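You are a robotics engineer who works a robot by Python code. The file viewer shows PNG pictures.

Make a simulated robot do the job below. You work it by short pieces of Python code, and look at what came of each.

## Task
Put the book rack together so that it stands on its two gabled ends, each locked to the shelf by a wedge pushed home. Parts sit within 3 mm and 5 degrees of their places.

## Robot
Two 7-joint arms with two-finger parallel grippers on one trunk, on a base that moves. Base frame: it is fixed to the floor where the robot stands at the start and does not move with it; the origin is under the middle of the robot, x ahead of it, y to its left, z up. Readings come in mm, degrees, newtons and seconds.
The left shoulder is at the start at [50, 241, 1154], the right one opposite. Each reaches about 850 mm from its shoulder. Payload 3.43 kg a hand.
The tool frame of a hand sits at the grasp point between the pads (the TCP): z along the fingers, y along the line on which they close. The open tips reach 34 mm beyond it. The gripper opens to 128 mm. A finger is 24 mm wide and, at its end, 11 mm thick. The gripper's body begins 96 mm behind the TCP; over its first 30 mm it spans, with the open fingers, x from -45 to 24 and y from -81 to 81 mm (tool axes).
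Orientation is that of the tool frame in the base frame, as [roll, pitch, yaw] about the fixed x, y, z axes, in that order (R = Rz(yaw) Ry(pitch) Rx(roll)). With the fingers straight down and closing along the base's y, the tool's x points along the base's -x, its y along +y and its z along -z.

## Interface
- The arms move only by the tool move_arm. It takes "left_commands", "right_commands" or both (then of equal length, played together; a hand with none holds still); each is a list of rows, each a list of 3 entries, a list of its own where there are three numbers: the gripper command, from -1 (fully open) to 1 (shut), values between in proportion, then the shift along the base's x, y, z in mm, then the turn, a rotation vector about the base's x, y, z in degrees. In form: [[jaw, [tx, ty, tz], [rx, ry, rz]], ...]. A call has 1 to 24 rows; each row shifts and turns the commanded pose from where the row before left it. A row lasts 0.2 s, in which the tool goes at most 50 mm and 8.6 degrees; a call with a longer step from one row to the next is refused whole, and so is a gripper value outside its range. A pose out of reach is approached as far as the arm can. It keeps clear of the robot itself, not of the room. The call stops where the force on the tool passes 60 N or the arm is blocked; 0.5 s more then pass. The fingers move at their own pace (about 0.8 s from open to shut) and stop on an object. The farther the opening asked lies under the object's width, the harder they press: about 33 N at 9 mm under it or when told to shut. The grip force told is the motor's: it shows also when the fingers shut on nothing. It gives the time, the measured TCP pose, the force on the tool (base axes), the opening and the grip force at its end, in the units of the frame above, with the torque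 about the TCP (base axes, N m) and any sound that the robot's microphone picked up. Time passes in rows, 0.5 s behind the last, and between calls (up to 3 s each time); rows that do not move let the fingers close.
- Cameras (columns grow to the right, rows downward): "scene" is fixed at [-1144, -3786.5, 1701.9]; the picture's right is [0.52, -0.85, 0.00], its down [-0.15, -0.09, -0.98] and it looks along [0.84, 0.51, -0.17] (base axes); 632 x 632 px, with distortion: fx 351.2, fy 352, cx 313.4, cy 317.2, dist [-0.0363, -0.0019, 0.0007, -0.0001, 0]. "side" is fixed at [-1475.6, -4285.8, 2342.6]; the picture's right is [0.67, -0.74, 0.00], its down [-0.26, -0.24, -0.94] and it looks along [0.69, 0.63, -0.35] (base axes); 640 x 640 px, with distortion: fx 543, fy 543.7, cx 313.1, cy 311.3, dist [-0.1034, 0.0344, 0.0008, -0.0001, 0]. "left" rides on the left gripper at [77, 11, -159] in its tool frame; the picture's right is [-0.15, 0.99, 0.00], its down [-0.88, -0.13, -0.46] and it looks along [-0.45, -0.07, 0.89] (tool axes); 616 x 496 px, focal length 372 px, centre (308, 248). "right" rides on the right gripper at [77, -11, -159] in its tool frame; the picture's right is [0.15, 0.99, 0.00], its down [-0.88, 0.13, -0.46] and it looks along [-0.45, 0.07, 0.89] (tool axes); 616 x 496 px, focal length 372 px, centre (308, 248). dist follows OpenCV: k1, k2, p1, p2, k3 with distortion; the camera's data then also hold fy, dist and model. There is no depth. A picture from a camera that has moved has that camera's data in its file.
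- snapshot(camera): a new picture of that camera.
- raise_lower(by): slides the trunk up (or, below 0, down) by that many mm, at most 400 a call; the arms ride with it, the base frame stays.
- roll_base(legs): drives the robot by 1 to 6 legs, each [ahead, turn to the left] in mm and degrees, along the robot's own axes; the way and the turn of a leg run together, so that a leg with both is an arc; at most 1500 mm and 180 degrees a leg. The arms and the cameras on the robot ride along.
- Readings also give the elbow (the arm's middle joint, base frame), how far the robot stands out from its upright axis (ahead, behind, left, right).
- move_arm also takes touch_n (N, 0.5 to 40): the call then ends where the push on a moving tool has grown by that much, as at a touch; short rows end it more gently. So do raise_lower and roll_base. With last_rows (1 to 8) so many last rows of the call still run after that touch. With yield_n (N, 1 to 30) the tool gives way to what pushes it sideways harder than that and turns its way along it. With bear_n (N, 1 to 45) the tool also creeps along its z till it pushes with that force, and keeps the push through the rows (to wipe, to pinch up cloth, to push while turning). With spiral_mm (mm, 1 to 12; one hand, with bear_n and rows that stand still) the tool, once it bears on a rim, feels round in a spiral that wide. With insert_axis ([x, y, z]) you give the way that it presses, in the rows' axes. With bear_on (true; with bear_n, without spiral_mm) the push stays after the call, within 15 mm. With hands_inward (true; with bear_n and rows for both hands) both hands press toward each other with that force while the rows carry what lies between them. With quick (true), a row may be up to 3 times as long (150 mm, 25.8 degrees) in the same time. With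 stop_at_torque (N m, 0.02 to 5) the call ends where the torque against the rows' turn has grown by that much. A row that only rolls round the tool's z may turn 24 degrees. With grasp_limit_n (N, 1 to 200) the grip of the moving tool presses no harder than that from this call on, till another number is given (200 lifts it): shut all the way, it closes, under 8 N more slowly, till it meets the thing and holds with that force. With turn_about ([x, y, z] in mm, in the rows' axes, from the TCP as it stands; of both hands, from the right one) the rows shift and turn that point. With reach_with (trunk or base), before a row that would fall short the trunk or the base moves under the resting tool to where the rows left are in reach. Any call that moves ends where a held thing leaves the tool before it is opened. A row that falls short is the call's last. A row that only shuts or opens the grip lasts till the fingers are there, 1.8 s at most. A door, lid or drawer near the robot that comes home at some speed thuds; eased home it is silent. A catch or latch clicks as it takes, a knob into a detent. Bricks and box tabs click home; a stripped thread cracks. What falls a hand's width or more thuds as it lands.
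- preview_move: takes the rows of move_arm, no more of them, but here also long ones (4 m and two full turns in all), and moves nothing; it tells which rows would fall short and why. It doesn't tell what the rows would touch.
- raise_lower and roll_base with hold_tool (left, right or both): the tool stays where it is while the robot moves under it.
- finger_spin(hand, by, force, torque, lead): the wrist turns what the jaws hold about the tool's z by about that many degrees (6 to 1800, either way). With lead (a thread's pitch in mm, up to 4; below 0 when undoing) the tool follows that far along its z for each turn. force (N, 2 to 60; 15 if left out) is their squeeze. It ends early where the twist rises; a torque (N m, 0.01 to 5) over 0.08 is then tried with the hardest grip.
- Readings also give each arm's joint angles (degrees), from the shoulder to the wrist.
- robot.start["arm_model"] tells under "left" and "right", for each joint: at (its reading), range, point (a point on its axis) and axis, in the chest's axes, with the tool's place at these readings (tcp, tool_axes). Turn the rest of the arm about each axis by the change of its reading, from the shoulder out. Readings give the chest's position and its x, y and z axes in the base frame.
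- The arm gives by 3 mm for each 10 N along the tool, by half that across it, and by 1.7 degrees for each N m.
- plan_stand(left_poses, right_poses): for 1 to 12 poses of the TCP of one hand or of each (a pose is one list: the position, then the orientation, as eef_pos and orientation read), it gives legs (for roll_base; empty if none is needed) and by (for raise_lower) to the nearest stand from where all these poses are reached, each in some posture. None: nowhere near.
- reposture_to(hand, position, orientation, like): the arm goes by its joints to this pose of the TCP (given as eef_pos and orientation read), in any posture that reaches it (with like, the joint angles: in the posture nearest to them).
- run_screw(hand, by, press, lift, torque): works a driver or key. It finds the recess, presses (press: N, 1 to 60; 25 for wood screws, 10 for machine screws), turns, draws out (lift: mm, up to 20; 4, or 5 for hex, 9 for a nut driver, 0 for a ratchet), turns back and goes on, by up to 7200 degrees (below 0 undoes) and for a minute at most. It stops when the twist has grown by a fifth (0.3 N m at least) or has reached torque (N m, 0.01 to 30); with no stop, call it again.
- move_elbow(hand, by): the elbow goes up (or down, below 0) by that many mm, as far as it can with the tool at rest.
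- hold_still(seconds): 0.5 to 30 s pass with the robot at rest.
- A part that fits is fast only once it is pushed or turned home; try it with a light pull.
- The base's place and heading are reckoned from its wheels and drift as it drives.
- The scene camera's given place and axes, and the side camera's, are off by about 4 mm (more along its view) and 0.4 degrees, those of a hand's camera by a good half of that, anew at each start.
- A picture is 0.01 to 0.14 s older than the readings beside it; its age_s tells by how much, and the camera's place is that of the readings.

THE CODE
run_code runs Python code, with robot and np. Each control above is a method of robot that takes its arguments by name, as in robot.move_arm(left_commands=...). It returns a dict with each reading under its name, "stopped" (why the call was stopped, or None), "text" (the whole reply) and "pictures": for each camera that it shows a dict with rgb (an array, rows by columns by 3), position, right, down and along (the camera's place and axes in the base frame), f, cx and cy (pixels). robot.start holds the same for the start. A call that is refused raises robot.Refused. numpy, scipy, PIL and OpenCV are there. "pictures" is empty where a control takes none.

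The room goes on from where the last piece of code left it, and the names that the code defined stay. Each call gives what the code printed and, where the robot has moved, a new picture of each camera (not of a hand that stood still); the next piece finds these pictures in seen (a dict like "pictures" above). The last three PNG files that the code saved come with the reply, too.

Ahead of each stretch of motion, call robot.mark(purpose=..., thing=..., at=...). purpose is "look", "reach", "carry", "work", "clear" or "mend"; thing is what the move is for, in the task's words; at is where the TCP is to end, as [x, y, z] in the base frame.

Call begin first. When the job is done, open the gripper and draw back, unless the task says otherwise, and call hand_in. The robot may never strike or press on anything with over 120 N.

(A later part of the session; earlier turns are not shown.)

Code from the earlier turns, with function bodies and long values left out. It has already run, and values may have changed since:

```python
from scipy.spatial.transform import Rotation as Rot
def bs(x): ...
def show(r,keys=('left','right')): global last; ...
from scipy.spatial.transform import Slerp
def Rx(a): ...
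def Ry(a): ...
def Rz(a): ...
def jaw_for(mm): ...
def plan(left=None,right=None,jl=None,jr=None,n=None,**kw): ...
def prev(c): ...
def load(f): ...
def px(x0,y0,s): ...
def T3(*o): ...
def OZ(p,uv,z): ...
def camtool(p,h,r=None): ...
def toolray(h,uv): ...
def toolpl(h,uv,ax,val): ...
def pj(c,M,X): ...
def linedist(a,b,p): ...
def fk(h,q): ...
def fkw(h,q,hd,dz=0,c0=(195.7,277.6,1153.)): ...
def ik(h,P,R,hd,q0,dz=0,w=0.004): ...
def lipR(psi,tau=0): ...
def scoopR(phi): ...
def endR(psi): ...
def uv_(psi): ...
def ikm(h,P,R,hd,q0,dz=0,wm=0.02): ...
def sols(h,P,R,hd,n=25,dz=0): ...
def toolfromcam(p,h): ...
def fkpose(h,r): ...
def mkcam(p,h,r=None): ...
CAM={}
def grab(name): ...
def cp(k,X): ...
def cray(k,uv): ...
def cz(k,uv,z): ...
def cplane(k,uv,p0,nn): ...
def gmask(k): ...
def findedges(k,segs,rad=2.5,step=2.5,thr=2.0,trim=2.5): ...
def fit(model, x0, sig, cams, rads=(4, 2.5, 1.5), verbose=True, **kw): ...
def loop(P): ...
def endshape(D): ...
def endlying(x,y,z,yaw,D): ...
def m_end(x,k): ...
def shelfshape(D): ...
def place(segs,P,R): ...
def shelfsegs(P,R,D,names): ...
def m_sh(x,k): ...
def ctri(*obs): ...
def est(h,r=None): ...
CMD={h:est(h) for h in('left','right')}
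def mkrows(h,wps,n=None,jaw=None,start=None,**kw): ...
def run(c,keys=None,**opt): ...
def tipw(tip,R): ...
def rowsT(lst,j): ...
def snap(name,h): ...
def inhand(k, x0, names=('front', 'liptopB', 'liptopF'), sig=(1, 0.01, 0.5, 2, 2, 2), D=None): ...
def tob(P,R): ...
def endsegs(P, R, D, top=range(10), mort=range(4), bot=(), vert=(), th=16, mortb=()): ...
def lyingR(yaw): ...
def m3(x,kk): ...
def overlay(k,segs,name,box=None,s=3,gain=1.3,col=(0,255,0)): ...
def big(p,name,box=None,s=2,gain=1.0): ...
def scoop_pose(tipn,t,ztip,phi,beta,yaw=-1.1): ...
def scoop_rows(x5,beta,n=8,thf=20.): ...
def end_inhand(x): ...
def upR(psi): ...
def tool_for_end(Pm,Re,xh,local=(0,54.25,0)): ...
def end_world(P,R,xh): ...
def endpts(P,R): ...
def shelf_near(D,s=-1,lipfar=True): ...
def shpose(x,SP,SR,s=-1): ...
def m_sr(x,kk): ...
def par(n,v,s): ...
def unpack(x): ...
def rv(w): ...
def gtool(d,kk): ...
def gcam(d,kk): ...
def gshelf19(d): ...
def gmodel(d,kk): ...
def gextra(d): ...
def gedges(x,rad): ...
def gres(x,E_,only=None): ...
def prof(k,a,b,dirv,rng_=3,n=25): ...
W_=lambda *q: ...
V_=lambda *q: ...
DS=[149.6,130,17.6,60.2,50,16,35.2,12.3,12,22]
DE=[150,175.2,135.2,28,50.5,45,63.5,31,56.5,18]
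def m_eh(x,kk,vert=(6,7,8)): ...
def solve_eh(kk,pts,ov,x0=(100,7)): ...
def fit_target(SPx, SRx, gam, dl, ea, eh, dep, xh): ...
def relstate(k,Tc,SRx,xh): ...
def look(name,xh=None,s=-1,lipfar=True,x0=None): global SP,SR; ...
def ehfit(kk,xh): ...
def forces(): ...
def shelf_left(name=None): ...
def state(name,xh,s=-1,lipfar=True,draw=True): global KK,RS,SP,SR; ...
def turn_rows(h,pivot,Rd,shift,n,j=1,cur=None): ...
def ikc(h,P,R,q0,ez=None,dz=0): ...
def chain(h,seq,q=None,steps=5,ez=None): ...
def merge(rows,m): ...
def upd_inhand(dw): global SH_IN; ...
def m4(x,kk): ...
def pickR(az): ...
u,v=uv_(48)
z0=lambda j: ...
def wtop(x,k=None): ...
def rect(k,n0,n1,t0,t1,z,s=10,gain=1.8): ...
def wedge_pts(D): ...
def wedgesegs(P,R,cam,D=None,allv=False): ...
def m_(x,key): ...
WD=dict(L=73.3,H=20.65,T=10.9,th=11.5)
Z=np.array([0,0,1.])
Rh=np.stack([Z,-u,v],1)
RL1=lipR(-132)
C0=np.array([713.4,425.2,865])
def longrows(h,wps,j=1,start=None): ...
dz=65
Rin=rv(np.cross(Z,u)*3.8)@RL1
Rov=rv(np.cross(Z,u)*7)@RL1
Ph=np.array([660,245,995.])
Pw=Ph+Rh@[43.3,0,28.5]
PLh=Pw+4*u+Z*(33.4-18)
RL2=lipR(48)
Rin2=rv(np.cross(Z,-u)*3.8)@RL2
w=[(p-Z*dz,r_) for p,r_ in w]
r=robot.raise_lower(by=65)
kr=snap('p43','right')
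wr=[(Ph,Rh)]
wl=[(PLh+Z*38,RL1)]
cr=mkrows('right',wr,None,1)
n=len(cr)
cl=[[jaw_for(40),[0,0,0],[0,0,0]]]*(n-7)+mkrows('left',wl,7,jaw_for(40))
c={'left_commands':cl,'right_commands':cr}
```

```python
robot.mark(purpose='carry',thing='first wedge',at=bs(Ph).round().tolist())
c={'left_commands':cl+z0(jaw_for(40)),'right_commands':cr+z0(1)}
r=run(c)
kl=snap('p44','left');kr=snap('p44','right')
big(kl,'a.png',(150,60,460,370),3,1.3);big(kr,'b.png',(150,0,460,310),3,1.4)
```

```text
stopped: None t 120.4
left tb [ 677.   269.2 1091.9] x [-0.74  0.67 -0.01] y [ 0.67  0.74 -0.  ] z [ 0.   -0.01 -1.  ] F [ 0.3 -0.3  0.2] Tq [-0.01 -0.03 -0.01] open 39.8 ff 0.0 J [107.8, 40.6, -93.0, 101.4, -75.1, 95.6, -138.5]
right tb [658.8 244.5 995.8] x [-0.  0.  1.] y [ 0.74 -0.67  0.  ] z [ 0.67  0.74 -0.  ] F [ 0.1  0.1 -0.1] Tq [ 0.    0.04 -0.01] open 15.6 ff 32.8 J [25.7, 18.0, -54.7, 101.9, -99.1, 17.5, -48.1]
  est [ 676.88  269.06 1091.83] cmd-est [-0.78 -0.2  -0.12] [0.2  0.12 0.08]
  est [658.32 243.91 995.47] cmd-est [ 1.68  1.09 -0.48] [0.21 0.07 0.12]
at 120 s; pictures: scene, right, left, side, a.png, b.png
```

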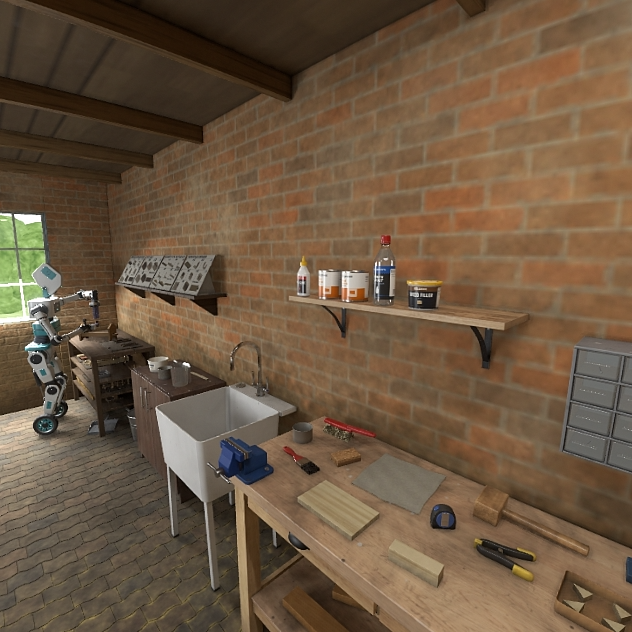

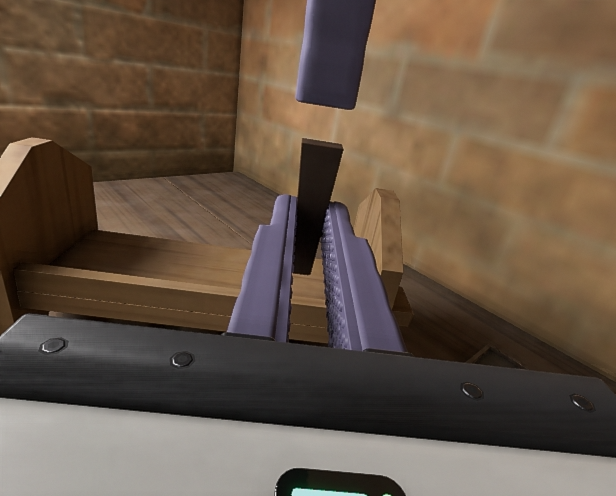

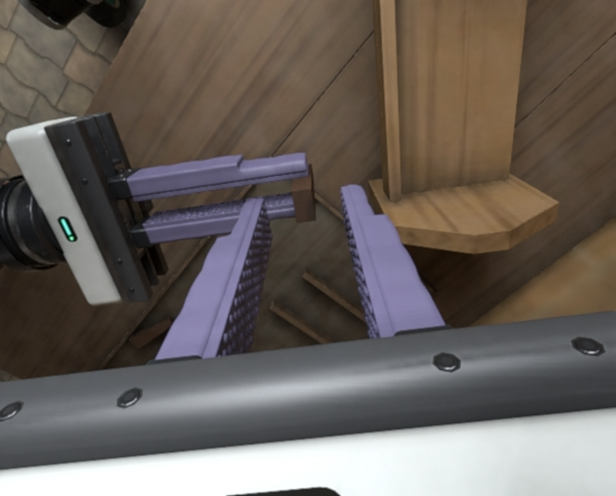

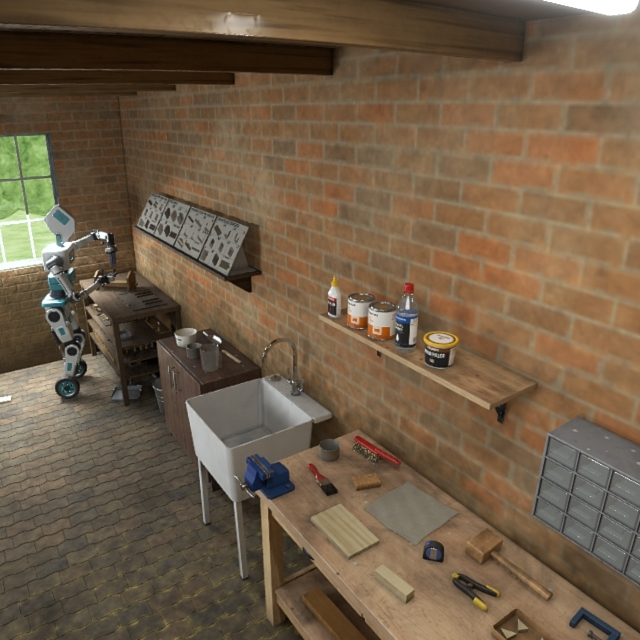

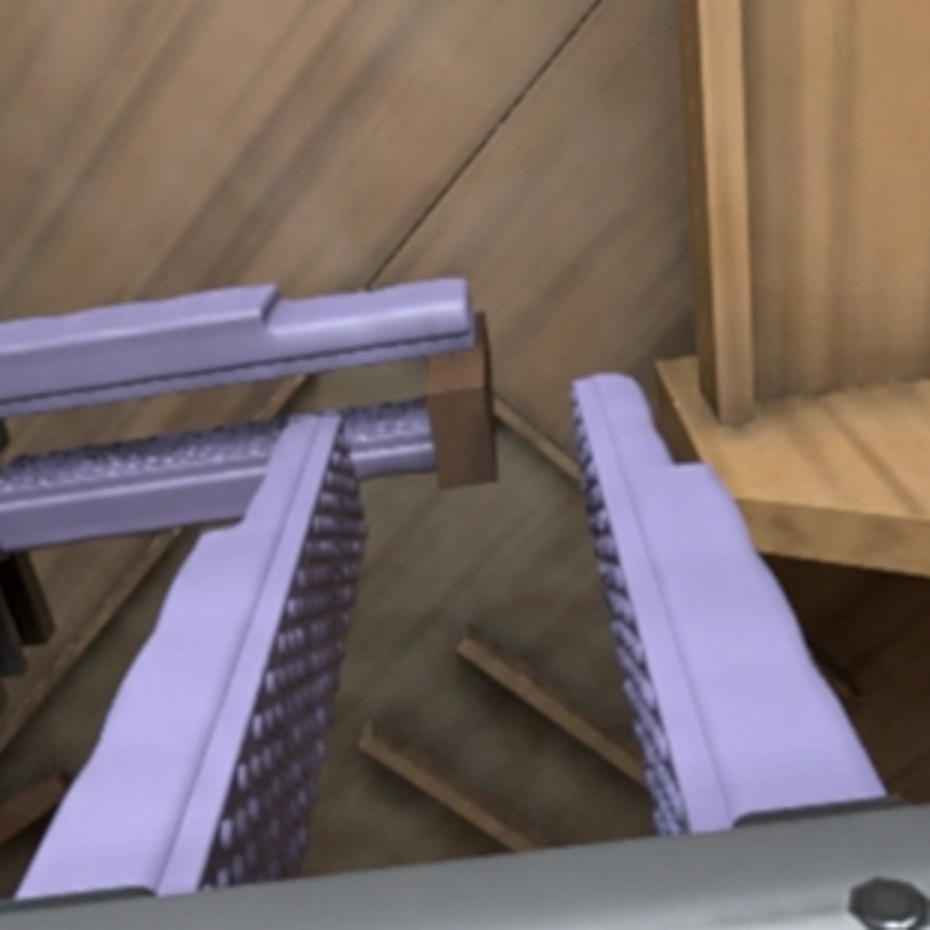

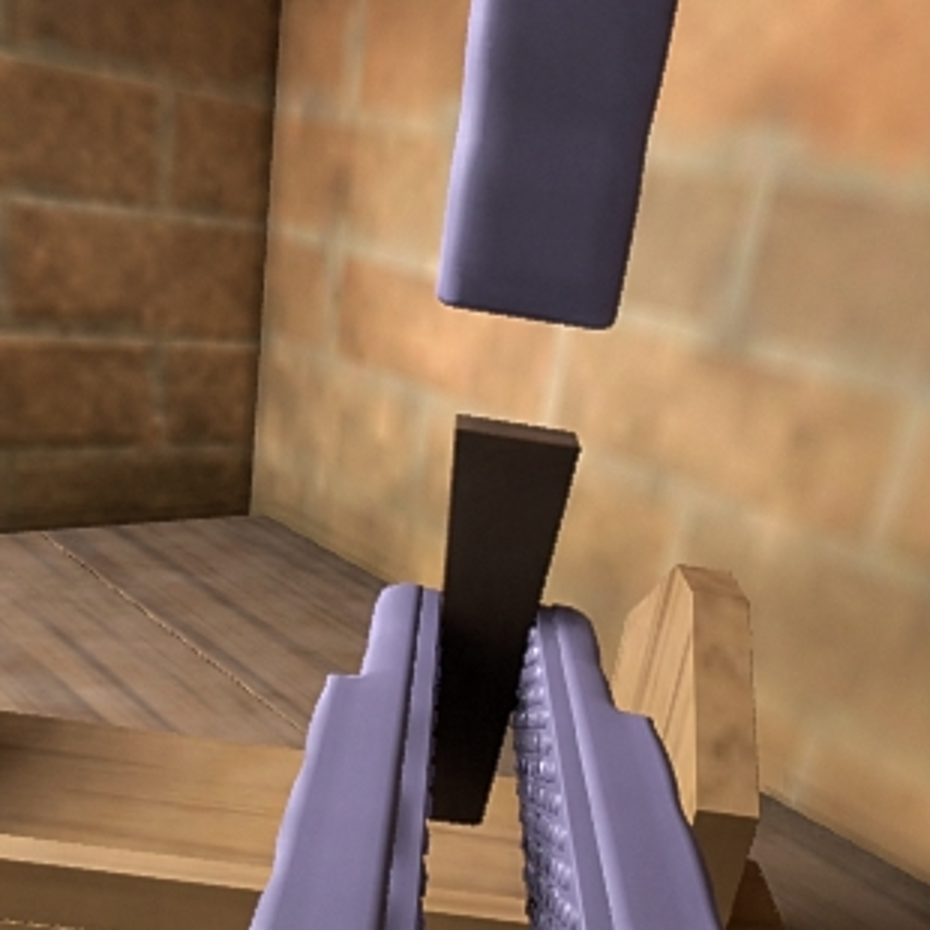

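```python
def wpose(x,P0,R0): return P0+R0@x[:3],R0@rv(x[3:6])
Pr,Rr=kr['P'],kr['R']
def m_(x,key):
    P,R=wpose(x,Pr+Rr@[43.3,0,28.5],Rr);return wedgesegs(P,R,CAM[key]['c'])
x=fit(m_,np.zeros(6),[2,2,.5,1,.7,3],['p44r'],rads=(3,1.5,1),step=1.2);print(x.round(2))
PwR,RwR=wpose(x,Pr+Rr@[43.3,0,28.5],Rr)
overlay('p44r',m_(x,'p44r'),'a.png',(270,60,400,290),5,1.8)
def m2(x,key):
    P,R=wpose(x,PwR,RwR);S=wedgesegs(P,R,CAM[key]['c'])
    X=wedge_pts(WD)@R.T+P
    return [(X[a],X[b]) for a,b in[(0,1),(1,5),(5,4),(4,0)]]+[(X[4],X[4]+0.38*(X[7]-X[4])),(X[0],X[0]+0.38*(X[3]-X[0]))]
x2=fit(m2,np.zeros(6),[1,3,3,1,.5,.3],['p44l'],rads=(4,2,1.2),step=1.2);print(x2.round(2))
PwL,RwL=wpose(x2,PwR,RwR)
overlay('p44l',wedgesegs(PwL,RwL,kl['c']),'b.png',(250,140,350,240),9,1.8)
print('in left tool',(PwL-kl['P'])@kl['R'],(PwR-kl['P'])@kl['R'],(kl['R'].T@RwL).round(3))
# left finger's tip corners seen from the right camera
f_=px(150,0,3)
for p in[(438,303),(614,331)]:
    X=cplane(kr,f_(*p),kl['P']+kl['R']@[0,-26,0],kl['R'][:,1]);print((X-kl['P'])@kl['R'])
```

```text
n 195 rms 0.14
[-0.51  0.   -0.03  0.57  0.53  0.42]
n 61 rms 0.3
[-0.45  0.9   1.8  -2.44  0.3   0.04]
in left tool [-3.89 -0.57 54.74] [-3.   -2.38 54.29] [[-0.01 -1.   -0.03]
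 [-0.01 -0.03  1.  ]
 [-1.    0.01 -0.01]]
[ 12.28 -26.    34.42]
[-12.56 -26.    34.45]
at 120 s; pictures: a.png, b.png
```

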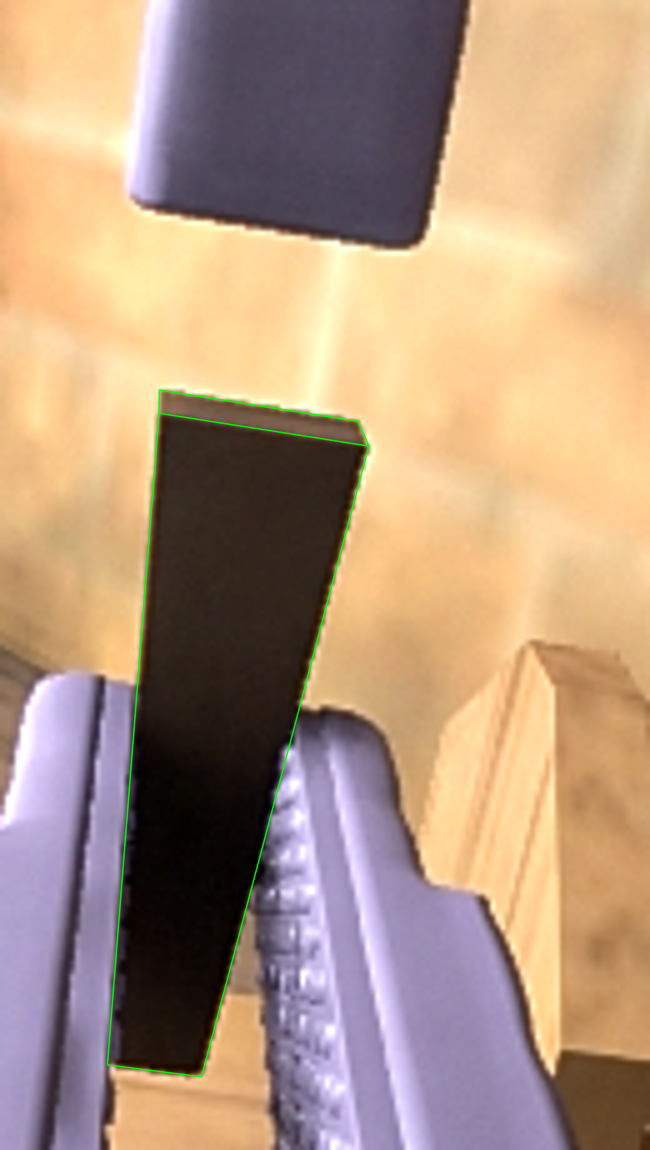

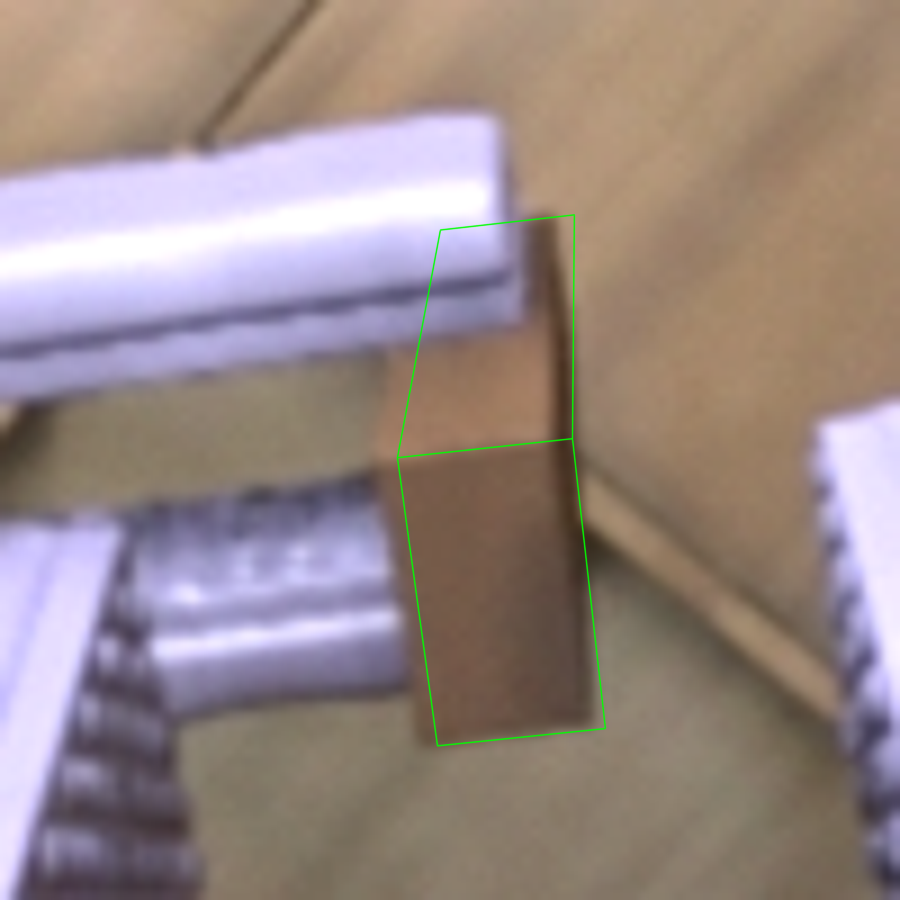

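```python
print((kl['R'].T@RwR).round(3))
d=kl['R']@np.array([2.0,-2.2,39.0])
Pc,Rc=CMD['left']
robot.mark(purpose='reach',thing='first wedge',at=bs(kl['P']+d).round().tolist())
c=plan(left=[(Pc+d,Rc)],jl=jaw_for(30),n=4)
c['left_commands']+=z0(jaw_for(30))+z0(1)
r=run(c,keys=('left','right'))
kl=snap('p45','left');kr=snap('p45','right')
big(kl,'a.png',(200,100,420,320),4,1.3);big(kr,'b.png',(200,50,440,290),4,1.5)
```

```text
[[-0.01 -1.    0.01]
 [-0.01  0.01  1.  ]
 [-1.    0.01 -0.01]]
stopped: None t 122.2
left tb [ 672.3  268.2 1052.9] x [-0.74  0.67 -0.01] y [0.67 0.74 0.01] z [ 0.01  0.   -1.  ] F [2.4 1.6 1. ] Tq [ 0.08 -0.09  0.07] open 10.7 ff 33.0 J [105.1, 41.0, -96.2, 104.4, -78.6, 91.0, -136.8]
right tb [657.4 242.5 995.2] x [-0.  0.  1.] y [ 0.74 -0.67  0.  ] z [ 0.67  0.74 -0.  ] F [-2.7 -1.8 -1.4] Tq [ 0.04 -0.02 -0.09] open 15.6 ff 33.2 J [25.6, 18.2, -54.6, 102.0, -98.8, 17.5, -48.4]
  est [ 672.73  267.94 1052.9 ] cmd-est [ 0.47  0.5  -0.21] [-0.19  0.54  0.06]
at 122 s; pictures: scene, right, left, side, a.png, b.png
```

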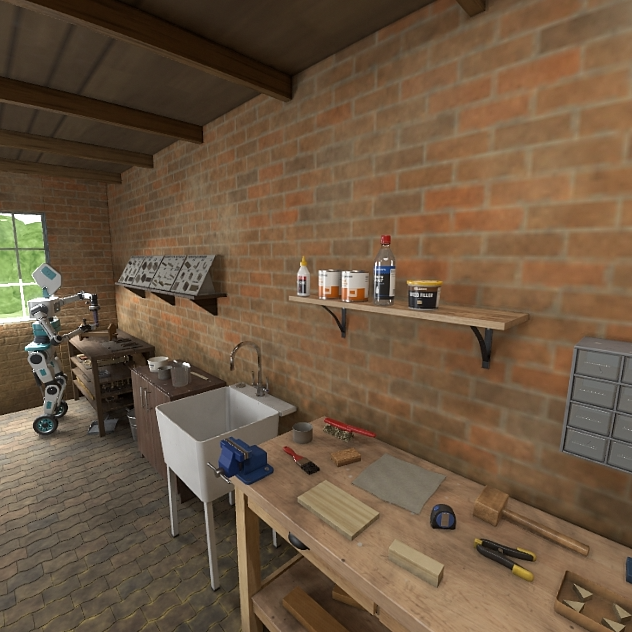

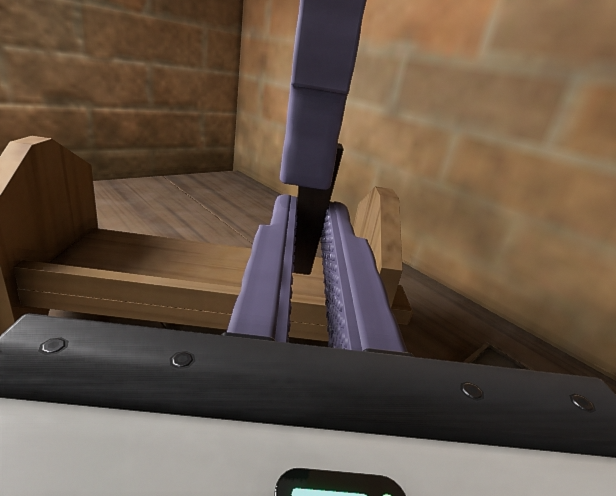

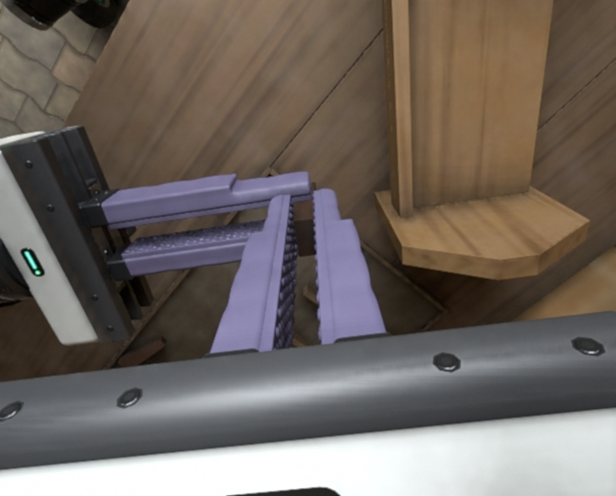

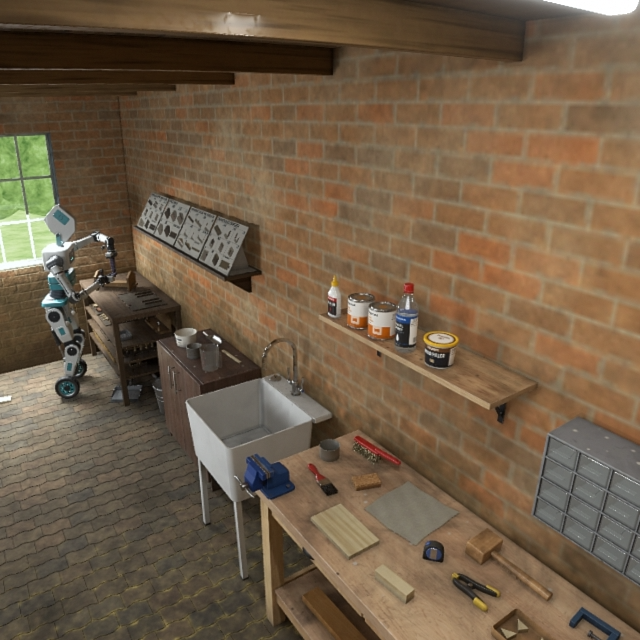

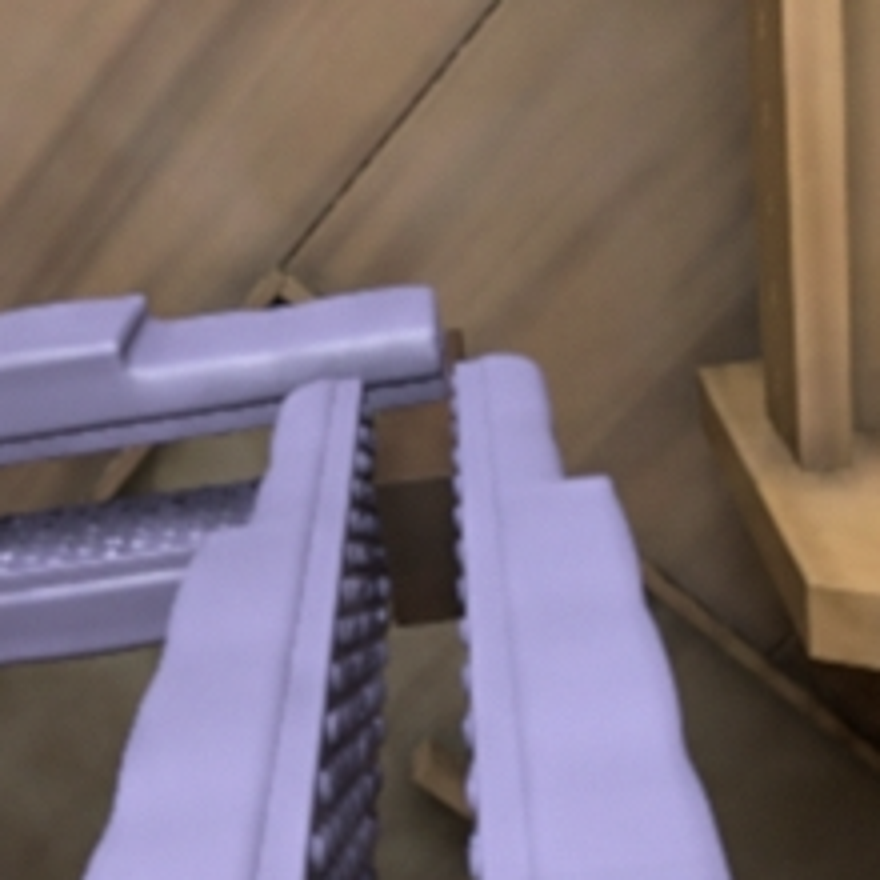

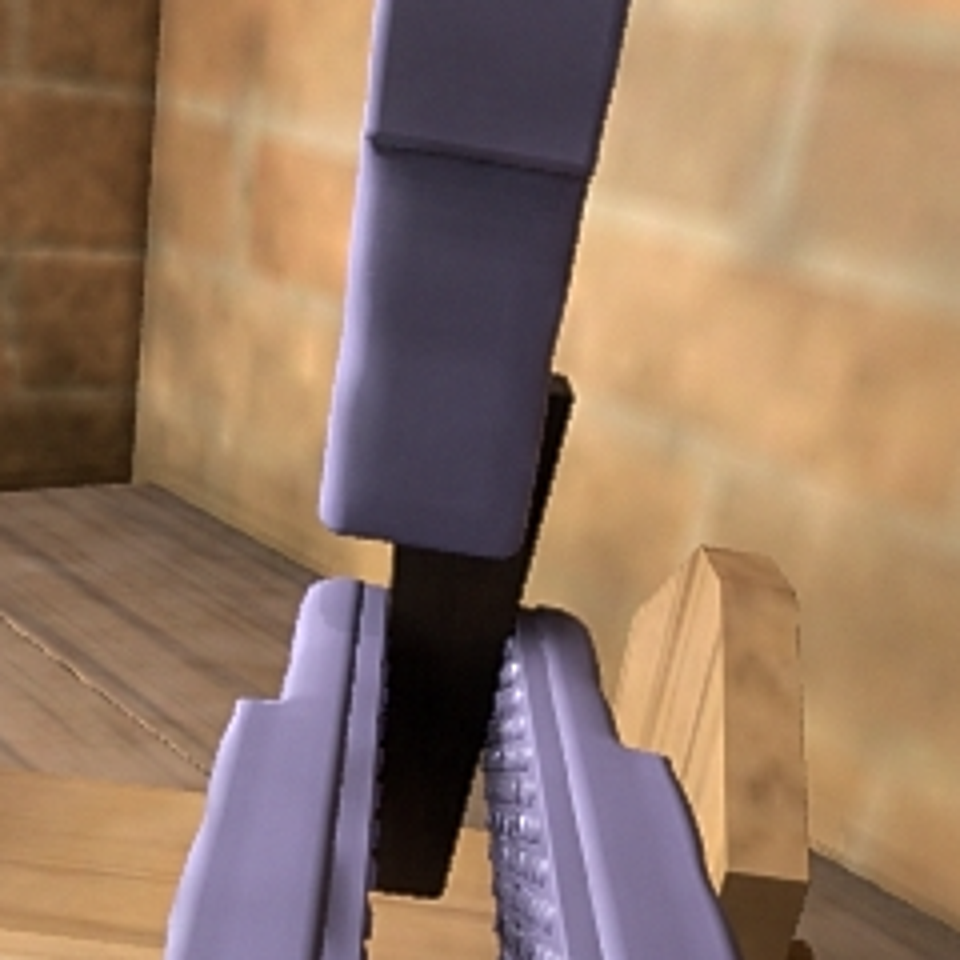

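```python
from scipy.spatial import ConvexHull
def boxp(x0,x1,y0,y1,z0,z1): return np.array([[a,b,c] for a in(x0,x1) for b in(y0,y1) for c in(z0,z1)],float)
def boxe(B): return [(B[i],B[j]) for i in range(8) for j in range(i+1,8) if (np.abs(B[i]-B[j])>1e-6).sum()==1]
def rack(x):
    # x: dv,du,dz,yaw,roll(about u),pitch(about v), gap1,tilt1,yaw1, gap2,tilt2,yaw2, endz, h1 ; local axes (v,u,z)
    Lh,W,th,tl,tw,h0,h1,hw,lw,lh=DS;h1=h1+x[13]
    R=Rz(48+x[3])@Ry(x[4])@Rx(x[5]);P=C0+Rz(48)@x[:3];T=lambda X:np.asarray(X,float)@R.T+P
    sol=[];ed=[]
    def addbox(B,nm):
        sol.append(T(B));ed.extend([(T(a),T(b),nm) for a,b in boxe(B)])
    addbox(boxp(-W/2,W/2,-Lh,Lh,-th,0),'shelf');addbox(boxp(-W/2,-W/2+lw,-Lh,Lh,0,lh),'lip')
    o,m=endshape(DE)
    for s,i,nm in((1,6,'1'),(-1,9,'2')):
        addbox(boxp(-tw/2,tw/2,s*(Lh+18+x[i]),s*(Lh+tl),-th,0),'ten'+nm)
        H=[(-hw/2,s*(Lh+18+x[i]),0),(-hw/2,s*(Lh+h1),0),(hw/2,s*(Lh+h1),0),(hw/2,s*(Lh+18+x[i]),0)]
        ed.extend([(T(H[j]),T(H[j+1]),'hole'+nm) for j in range(3)])
        Re=Rz(x[i+2])@Rx(-s*x[i+1]);ce=np.array([0,s*(Lh+9+x[i]),-th/2])
        E=np.array([[[a,d,b-63+x[12]+th/2] for a,b in o] for d in(-9,9)])@Re.T+ce
        sol.append(T(E.reshape(-1,3)))
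        for j in range(10):
            ed.extend([(T(E[0,j]),T(E[0,(j+1)%10]),'end'+nm),(T(E[1,j]),T(E[1,(j+1)%10]),'end'+nm),(T(E[0,j]),T(E[1,j]),'end'+nm)])
    return sol,ed
def visible(c,X,hulls,eps=0.6):
    X=np.atleast_2d(X);d=c-X;Ln=np.linalg.norm(d,axis=1);d=d/Ln[:,None];ok=np.ones(len(X),bool)
    for Eq in hulls:
        A_,b_=Eq[:,:3],Eq[:,3]+0.15;num=-(X@A_.T+b_);den=d@A_.T
        with np.errstate(all='ignore'): t_=num/den
        t1=np.where(den>1e-9,t_,np.inf).min(1);t0=np.where(den<-1e-9,t_,-np.inf).max(1)
        ok&=~((np.minimum(t1,Ln)>np.maximum(t0,eps))&~((np.abs(den)<=1e-9)&(num<0)).any(1))
    return ok
def visruns(k,sol,ed,extra=(),skip=()):
    hulls=[ConvexHull(s).equations for s in list(sol)+list(extra)];out=[]
    for i,(a,b,nm) in enumerate(ed):
        if nm in skip: continue
        n=max(4,int(np.linalg.norm(b-a)/1.5));s=(np.arange(n)+.5)/n;X=a+s[:,None]*(b-a)
        q=cp(k,X);ok=visible(k['c'],X,hulls)&((X-k['c'])@k['M'][:,2]>20)&(q[:,0]>0)&(q[:,0]<616)&(q[:,1]>0)&(q[:,1]<496)
        dd=np.diff(np.r_[0,ok.astype(int),0])
        for s0,s1 in zip(np.where(dd==1)[0],np.where(dd==-1)[0]):
            if s1-s0>=2: out.append((i,s0/n,s1/n))
    return out
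def runsegs(ed,runs): return [(ed[i][0]+a*(ed[i][1]-ed[i][0]),ed[i][0]+b*(ed[i][1]-ed[i][0])) for i,a,b in runs]
XR=np.zeros(14)
def rackfit(cams,x0,sig,rads=(4,2.5,1.5),extra={},skip=(),**kw):
    sol,ed=rack(x0);VR={k:visruns(CAM[k],sol,ed,extra.get(k,()),skip) for k in cams}
    mm=lambda x,k:runsegs(rack(x)[1],VR[k])
    x=fit(mm,x0,sig,cams,rads,**kw);return x,mm
sigR=np.array([3,3,1,1,.3,.3,1.5,1,1,1.5,1,1,.5,.01])
XR,mm=rackfit(['p44l','p45l','p44r','p43l'],XR,sigR);print(XR.round(2))
overlay('p45l',mm(XR,'p45l'),'a.png',(330,0,616,300),3,1.3)
overlay('p44r',mm(XR,'p44r'),'b.png',(0,110,450,360),3,1.6)
```

```text
Traceback (most recent call last):
  File "code105", line 48, in <module>
    XR,mm=rackfit(['p44l','p45l','p44r','p43l'],XR,sigR);print(XR.round(2))
          ~~~~~~~^^^^^^^^^^^^^^^^^^^^^^^^^^^^^^^^^^^^^^^
  File "code105", line 44, in rackfit
    sol,ed=rack(x0);VR={k:visruns(CAM[k],sol,ed,extra.get(k,()),skip) for k in cams}
                                  ~~~^^^
KeyError: 'p43l'
at 122 s; pictures: none, as the robot has not moved
```

```python
XR,mm=rackfit(['p44l','p45l','p44r','p40l'],XR,sigR);print(XR.round(2))
overlay('p45l',mm(XR,'p45l'),'a.png',(330,0,616,300),3,1.3)
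overlay('p44r',mm(XR,'p44r'),'b.png',(0,110,450,360),3,1.6)
```

```text
n 2443 rms 0.41
[ 1.16  0.23 -2.41 -0.11 -0.25 -0.26  2.52 -0.33  0.12  0.05  0.25 -0.1   0.2   0.  ]
at 122 s; pictures: a.png, b.png
```

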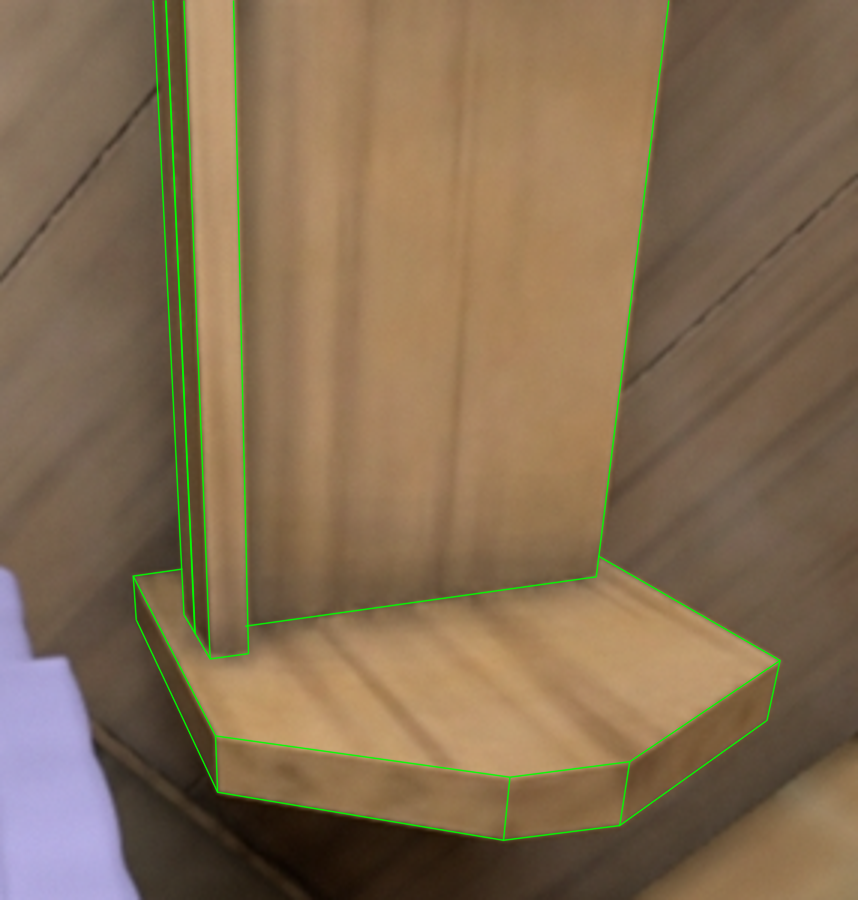

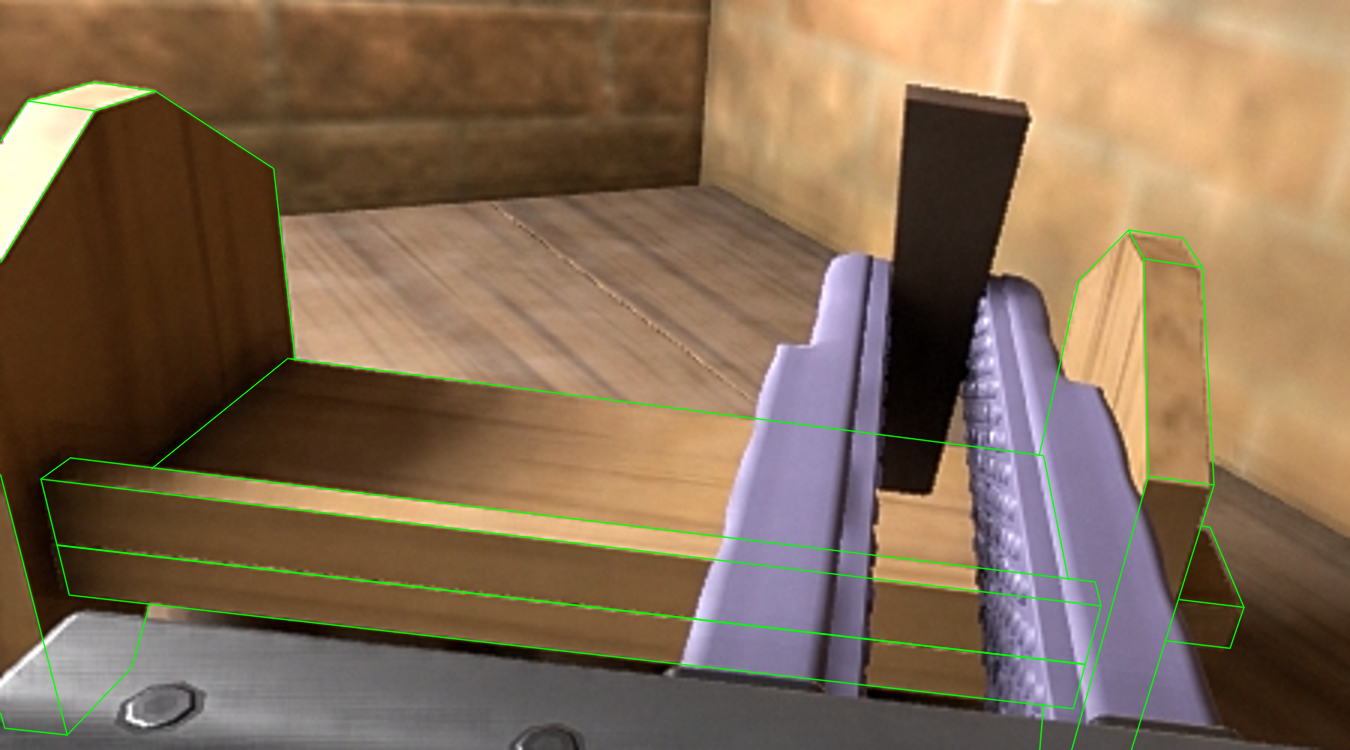

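```python
C1=C0+Rz(48)@XR[:3];print(C1)
for h in('left','right'): CMD[h]=(CMD[h][0],CMD[h][1])
Rov=rv(np.cross(Z,u)*7)@RL1;Rin=rv(np.cross(Z,u)*3.8)@RL1
PL=CMD['left'][0]
wl=[(PL+20*v+Z*8,RL1),(C1+60*u-30*v+Z*218,RL1),(C1+160*u+Z*218,Rov),(C1+199*u+Z*214,Rov),(C1+199*u+Z*175,Rov),(C1+193*u+Z*108,Rin)]
PR=CMD['right'][0]
def slerpR(A,B,s): return Slerp([0,1],Rot.from_matrix(np.array([A,B])))(s).as_matrix()
R2=pickR(-106.9);P2=np.array([685,-92,905.])
Rm=Rz(-45)@slerpR(Rh,pickR(48),0.55)
wr=[(PR-22*v,Rh),(np.array([675,90,985.]),Rm),(np.array([685,-40,935.]),pickR(-65)),(P2,R2)]
chain('right',[(str(i),)+a for i,a in enumerate(wr)],ez=-70,steps=8)
cr=mkrows('right',wr,None,jaw_for(40),wmax=8.2);cl=mkrows('left',wl,None,1,vmax=34)
print(len(cr),len(cl))
n=max(len(cr),len(cl));cl=mkrows('left',wl,n-4,1,vmax=34)+z0(1)*4
c={'left_commands':z0(1)*2+cl,'right_commands':z0(jaw_for(40))*2+cr}
print(robot.preview_move(left_commands=merge(c['left_commands'],2),right_commands=merge(c['right_commands'],2))['text'])
```

```text
[714.01 426.22 862.59]
0        err  0.0 [645. 229. 995.] [ 37.  28. -70. 105. -89.   3. -47.] elb [ 267. -151.  997.]
1        err  0.0 [675.  90. 985.] [  62.   22.  -70.  111. -145.   82.   54.] elb [ 358. -157. 1087.]
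2        err  0.0 [685. -40. 935.] [  74.   15.  -70.   63. -111.   97.   87.] elb [ 401. -135. 1143.]
3        err  0.0 [685. -92. 905.] [  72.   18.  -70.   58. -112.   93.  121.] elb [ 390. -147. 1134.]
25 15
every row is in reach
at 122 s; pictures: scene, side
```

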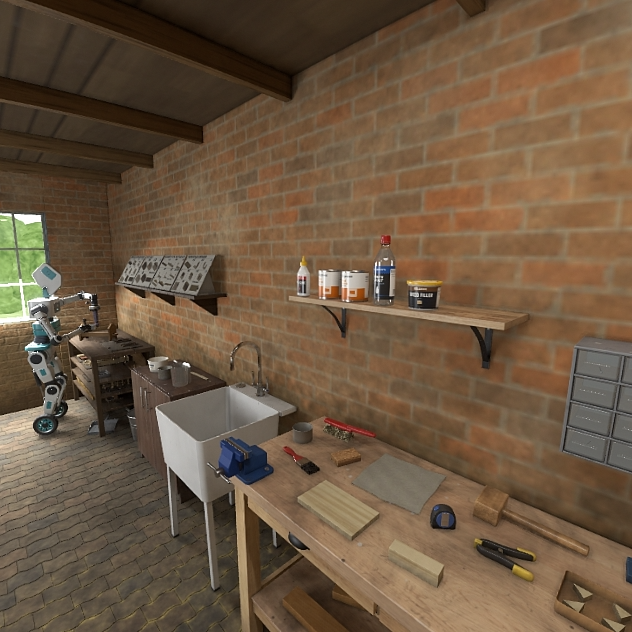

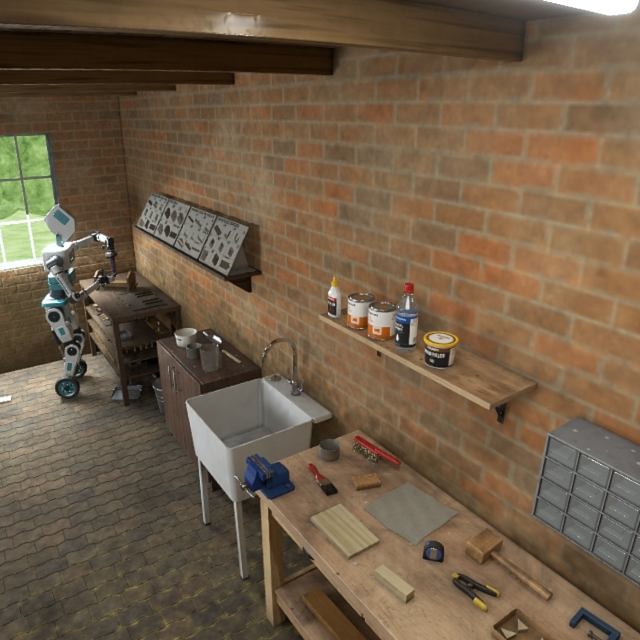

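```python
Rm=slerpR(Rh,R2,0.5);print(Rm.round(2))
wr=[(PR-20*v,Rh),(np.array([685,70,985.]),Rm),(P2,R2)]
chain('right',[('0',)+wr[0],('.25',np.array([665,150,990.]),slerpR(Rh,R2,.25)),('1',)+wr[1],('.75',np.array([685,-10,945.]),slerpR(Rh,R2,.75)),('2',)+wr[2]],ez=-70,steps=8)
cr=mkrows('right',wr,24,jaw_for(40),wmax=8.2,vmax=20);print(max(np.linalg.norm(r_[2]) for r_ in cr),np.round([r_[1] for r_ in cr[:4]]),np.round([r_[2] for r_ in cr[:4]]))
cl=mkrows('left',wl,22,1,vmax=34)+z0(1)*2
c={'left_commands':cl,'right_commands':cr}
prev(c)
```

```text
[[ 0.41 -0.39  0.82]
 [-0.72 -0.7   0.02]
 [ 0.57 -0.6  -0.57]]
0        err  0.0 [647. 230. 995.] [ 37.  28. -70. 105. -90.   4. -46.] elb [ 268. -150.  997.]
.25      err  0.0 [665. 150. 990.] [  10.   11.  -38.  118. -164.   40.   27.] elb [196. -36. 919.]
1        err  0.0 [685.  70. 985.] [  56.   29.  -73.  117. -164.   71.  106.] elb [ 320. -177. 1065.]
.75      err  0.0 [685. -10. 945.] [  65.   26.  -70.   98. -136.   86.  121.] elb [ 351. -174. 1102.]
2        err  0.0 [685. -92. 905.] [  72.   18.  -70.   58. -112.   93.  121.] elb [ 390. -147. 1134.]
7.545249253006822 [[ -7.  -5.   0.]
 [-10. -10.  -0.]
 [ -0. -15.  -1.]
 [ -0. -15.  -1.]] [[-0.  0.  0.]
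 [ 1.  1. -1.]
 [ 4.  4. -5.]
 [ 4.  4. -5.]]
right hand would fall short: row 8, 9, 10, 11, 12, 13, 14, 15, 16, 17, 18, 19, 20, 21, 22, 23, 24 (row 8: the arm would meet the robot's body; short by 7.0 mm and 4.0 degrees; another posture of the arm reaches the last pose; with reach_with the robot looks for a place from which the rows are in reach)
at 122 s; pictures: scene, side
```

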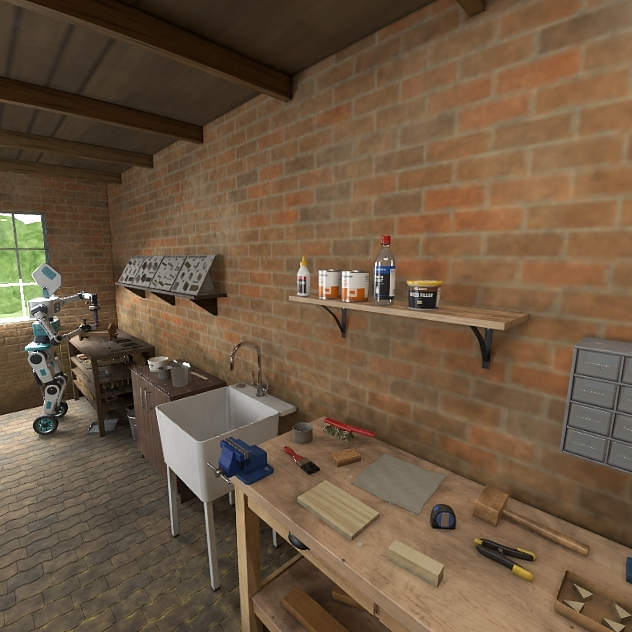

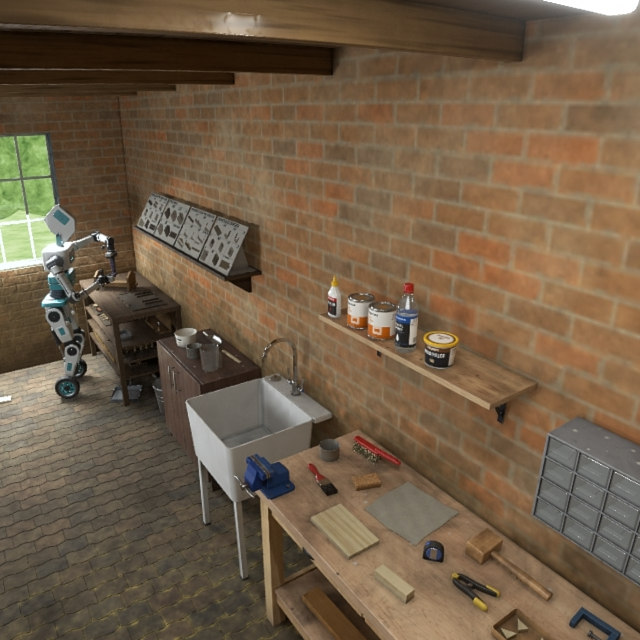

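```python
robot.mark(purpose='clear',thing='first wedge',at=bs(PR-22*v).round().tolist())
c={'right_commands':z0(jaw_for(40))+mkrows('right',[(PR-22*v,Rh)],2,jaw_for(40))}
r=run(c,keys=('left','right'))
kl=snap('p46','left');kr=snap('p46','right')
big(kl,'a.png',(240,130,370,260),7,1.4);big(kr,'b.png',(220,60,420,290),4,1.5)
```

```text
stopped: None t 123.6
left tb [ 671.   267.5 1051.7] x [-0.74  0.67 -0.01] y [0.67 0.74 0.  ] z [ 0.01 -0.   -1.  ] F [ 0.  -0.2 -0.1] Tq [ 0.01 -0.02  0.01] open 10.7 ff 32.7 J [105.0, 41.0, -96.1, 104.5, -78.4, 90.8, -137.0]
right tb [643.4 228.4 993.6] x [ 0.01 -0.    1.  ] y [ 0.74 -0.67 -0.01] z [ 0.67  0.74 -0.  ] F [-0.3 -0.8  0.3] Tq [-0.02  0.01  0.02] open 40.2 ff 0.0 J [24.0, 21.5, -53.8, 104.9, -96.2, 17.5, -49.7]
  est [643.68 227.92 993.57] cmd-est [1.6  0.73 1.42] [-0.11 -0.36  0.13]
at 124 s; pictures: scene, right, side, a.png, b.png
```

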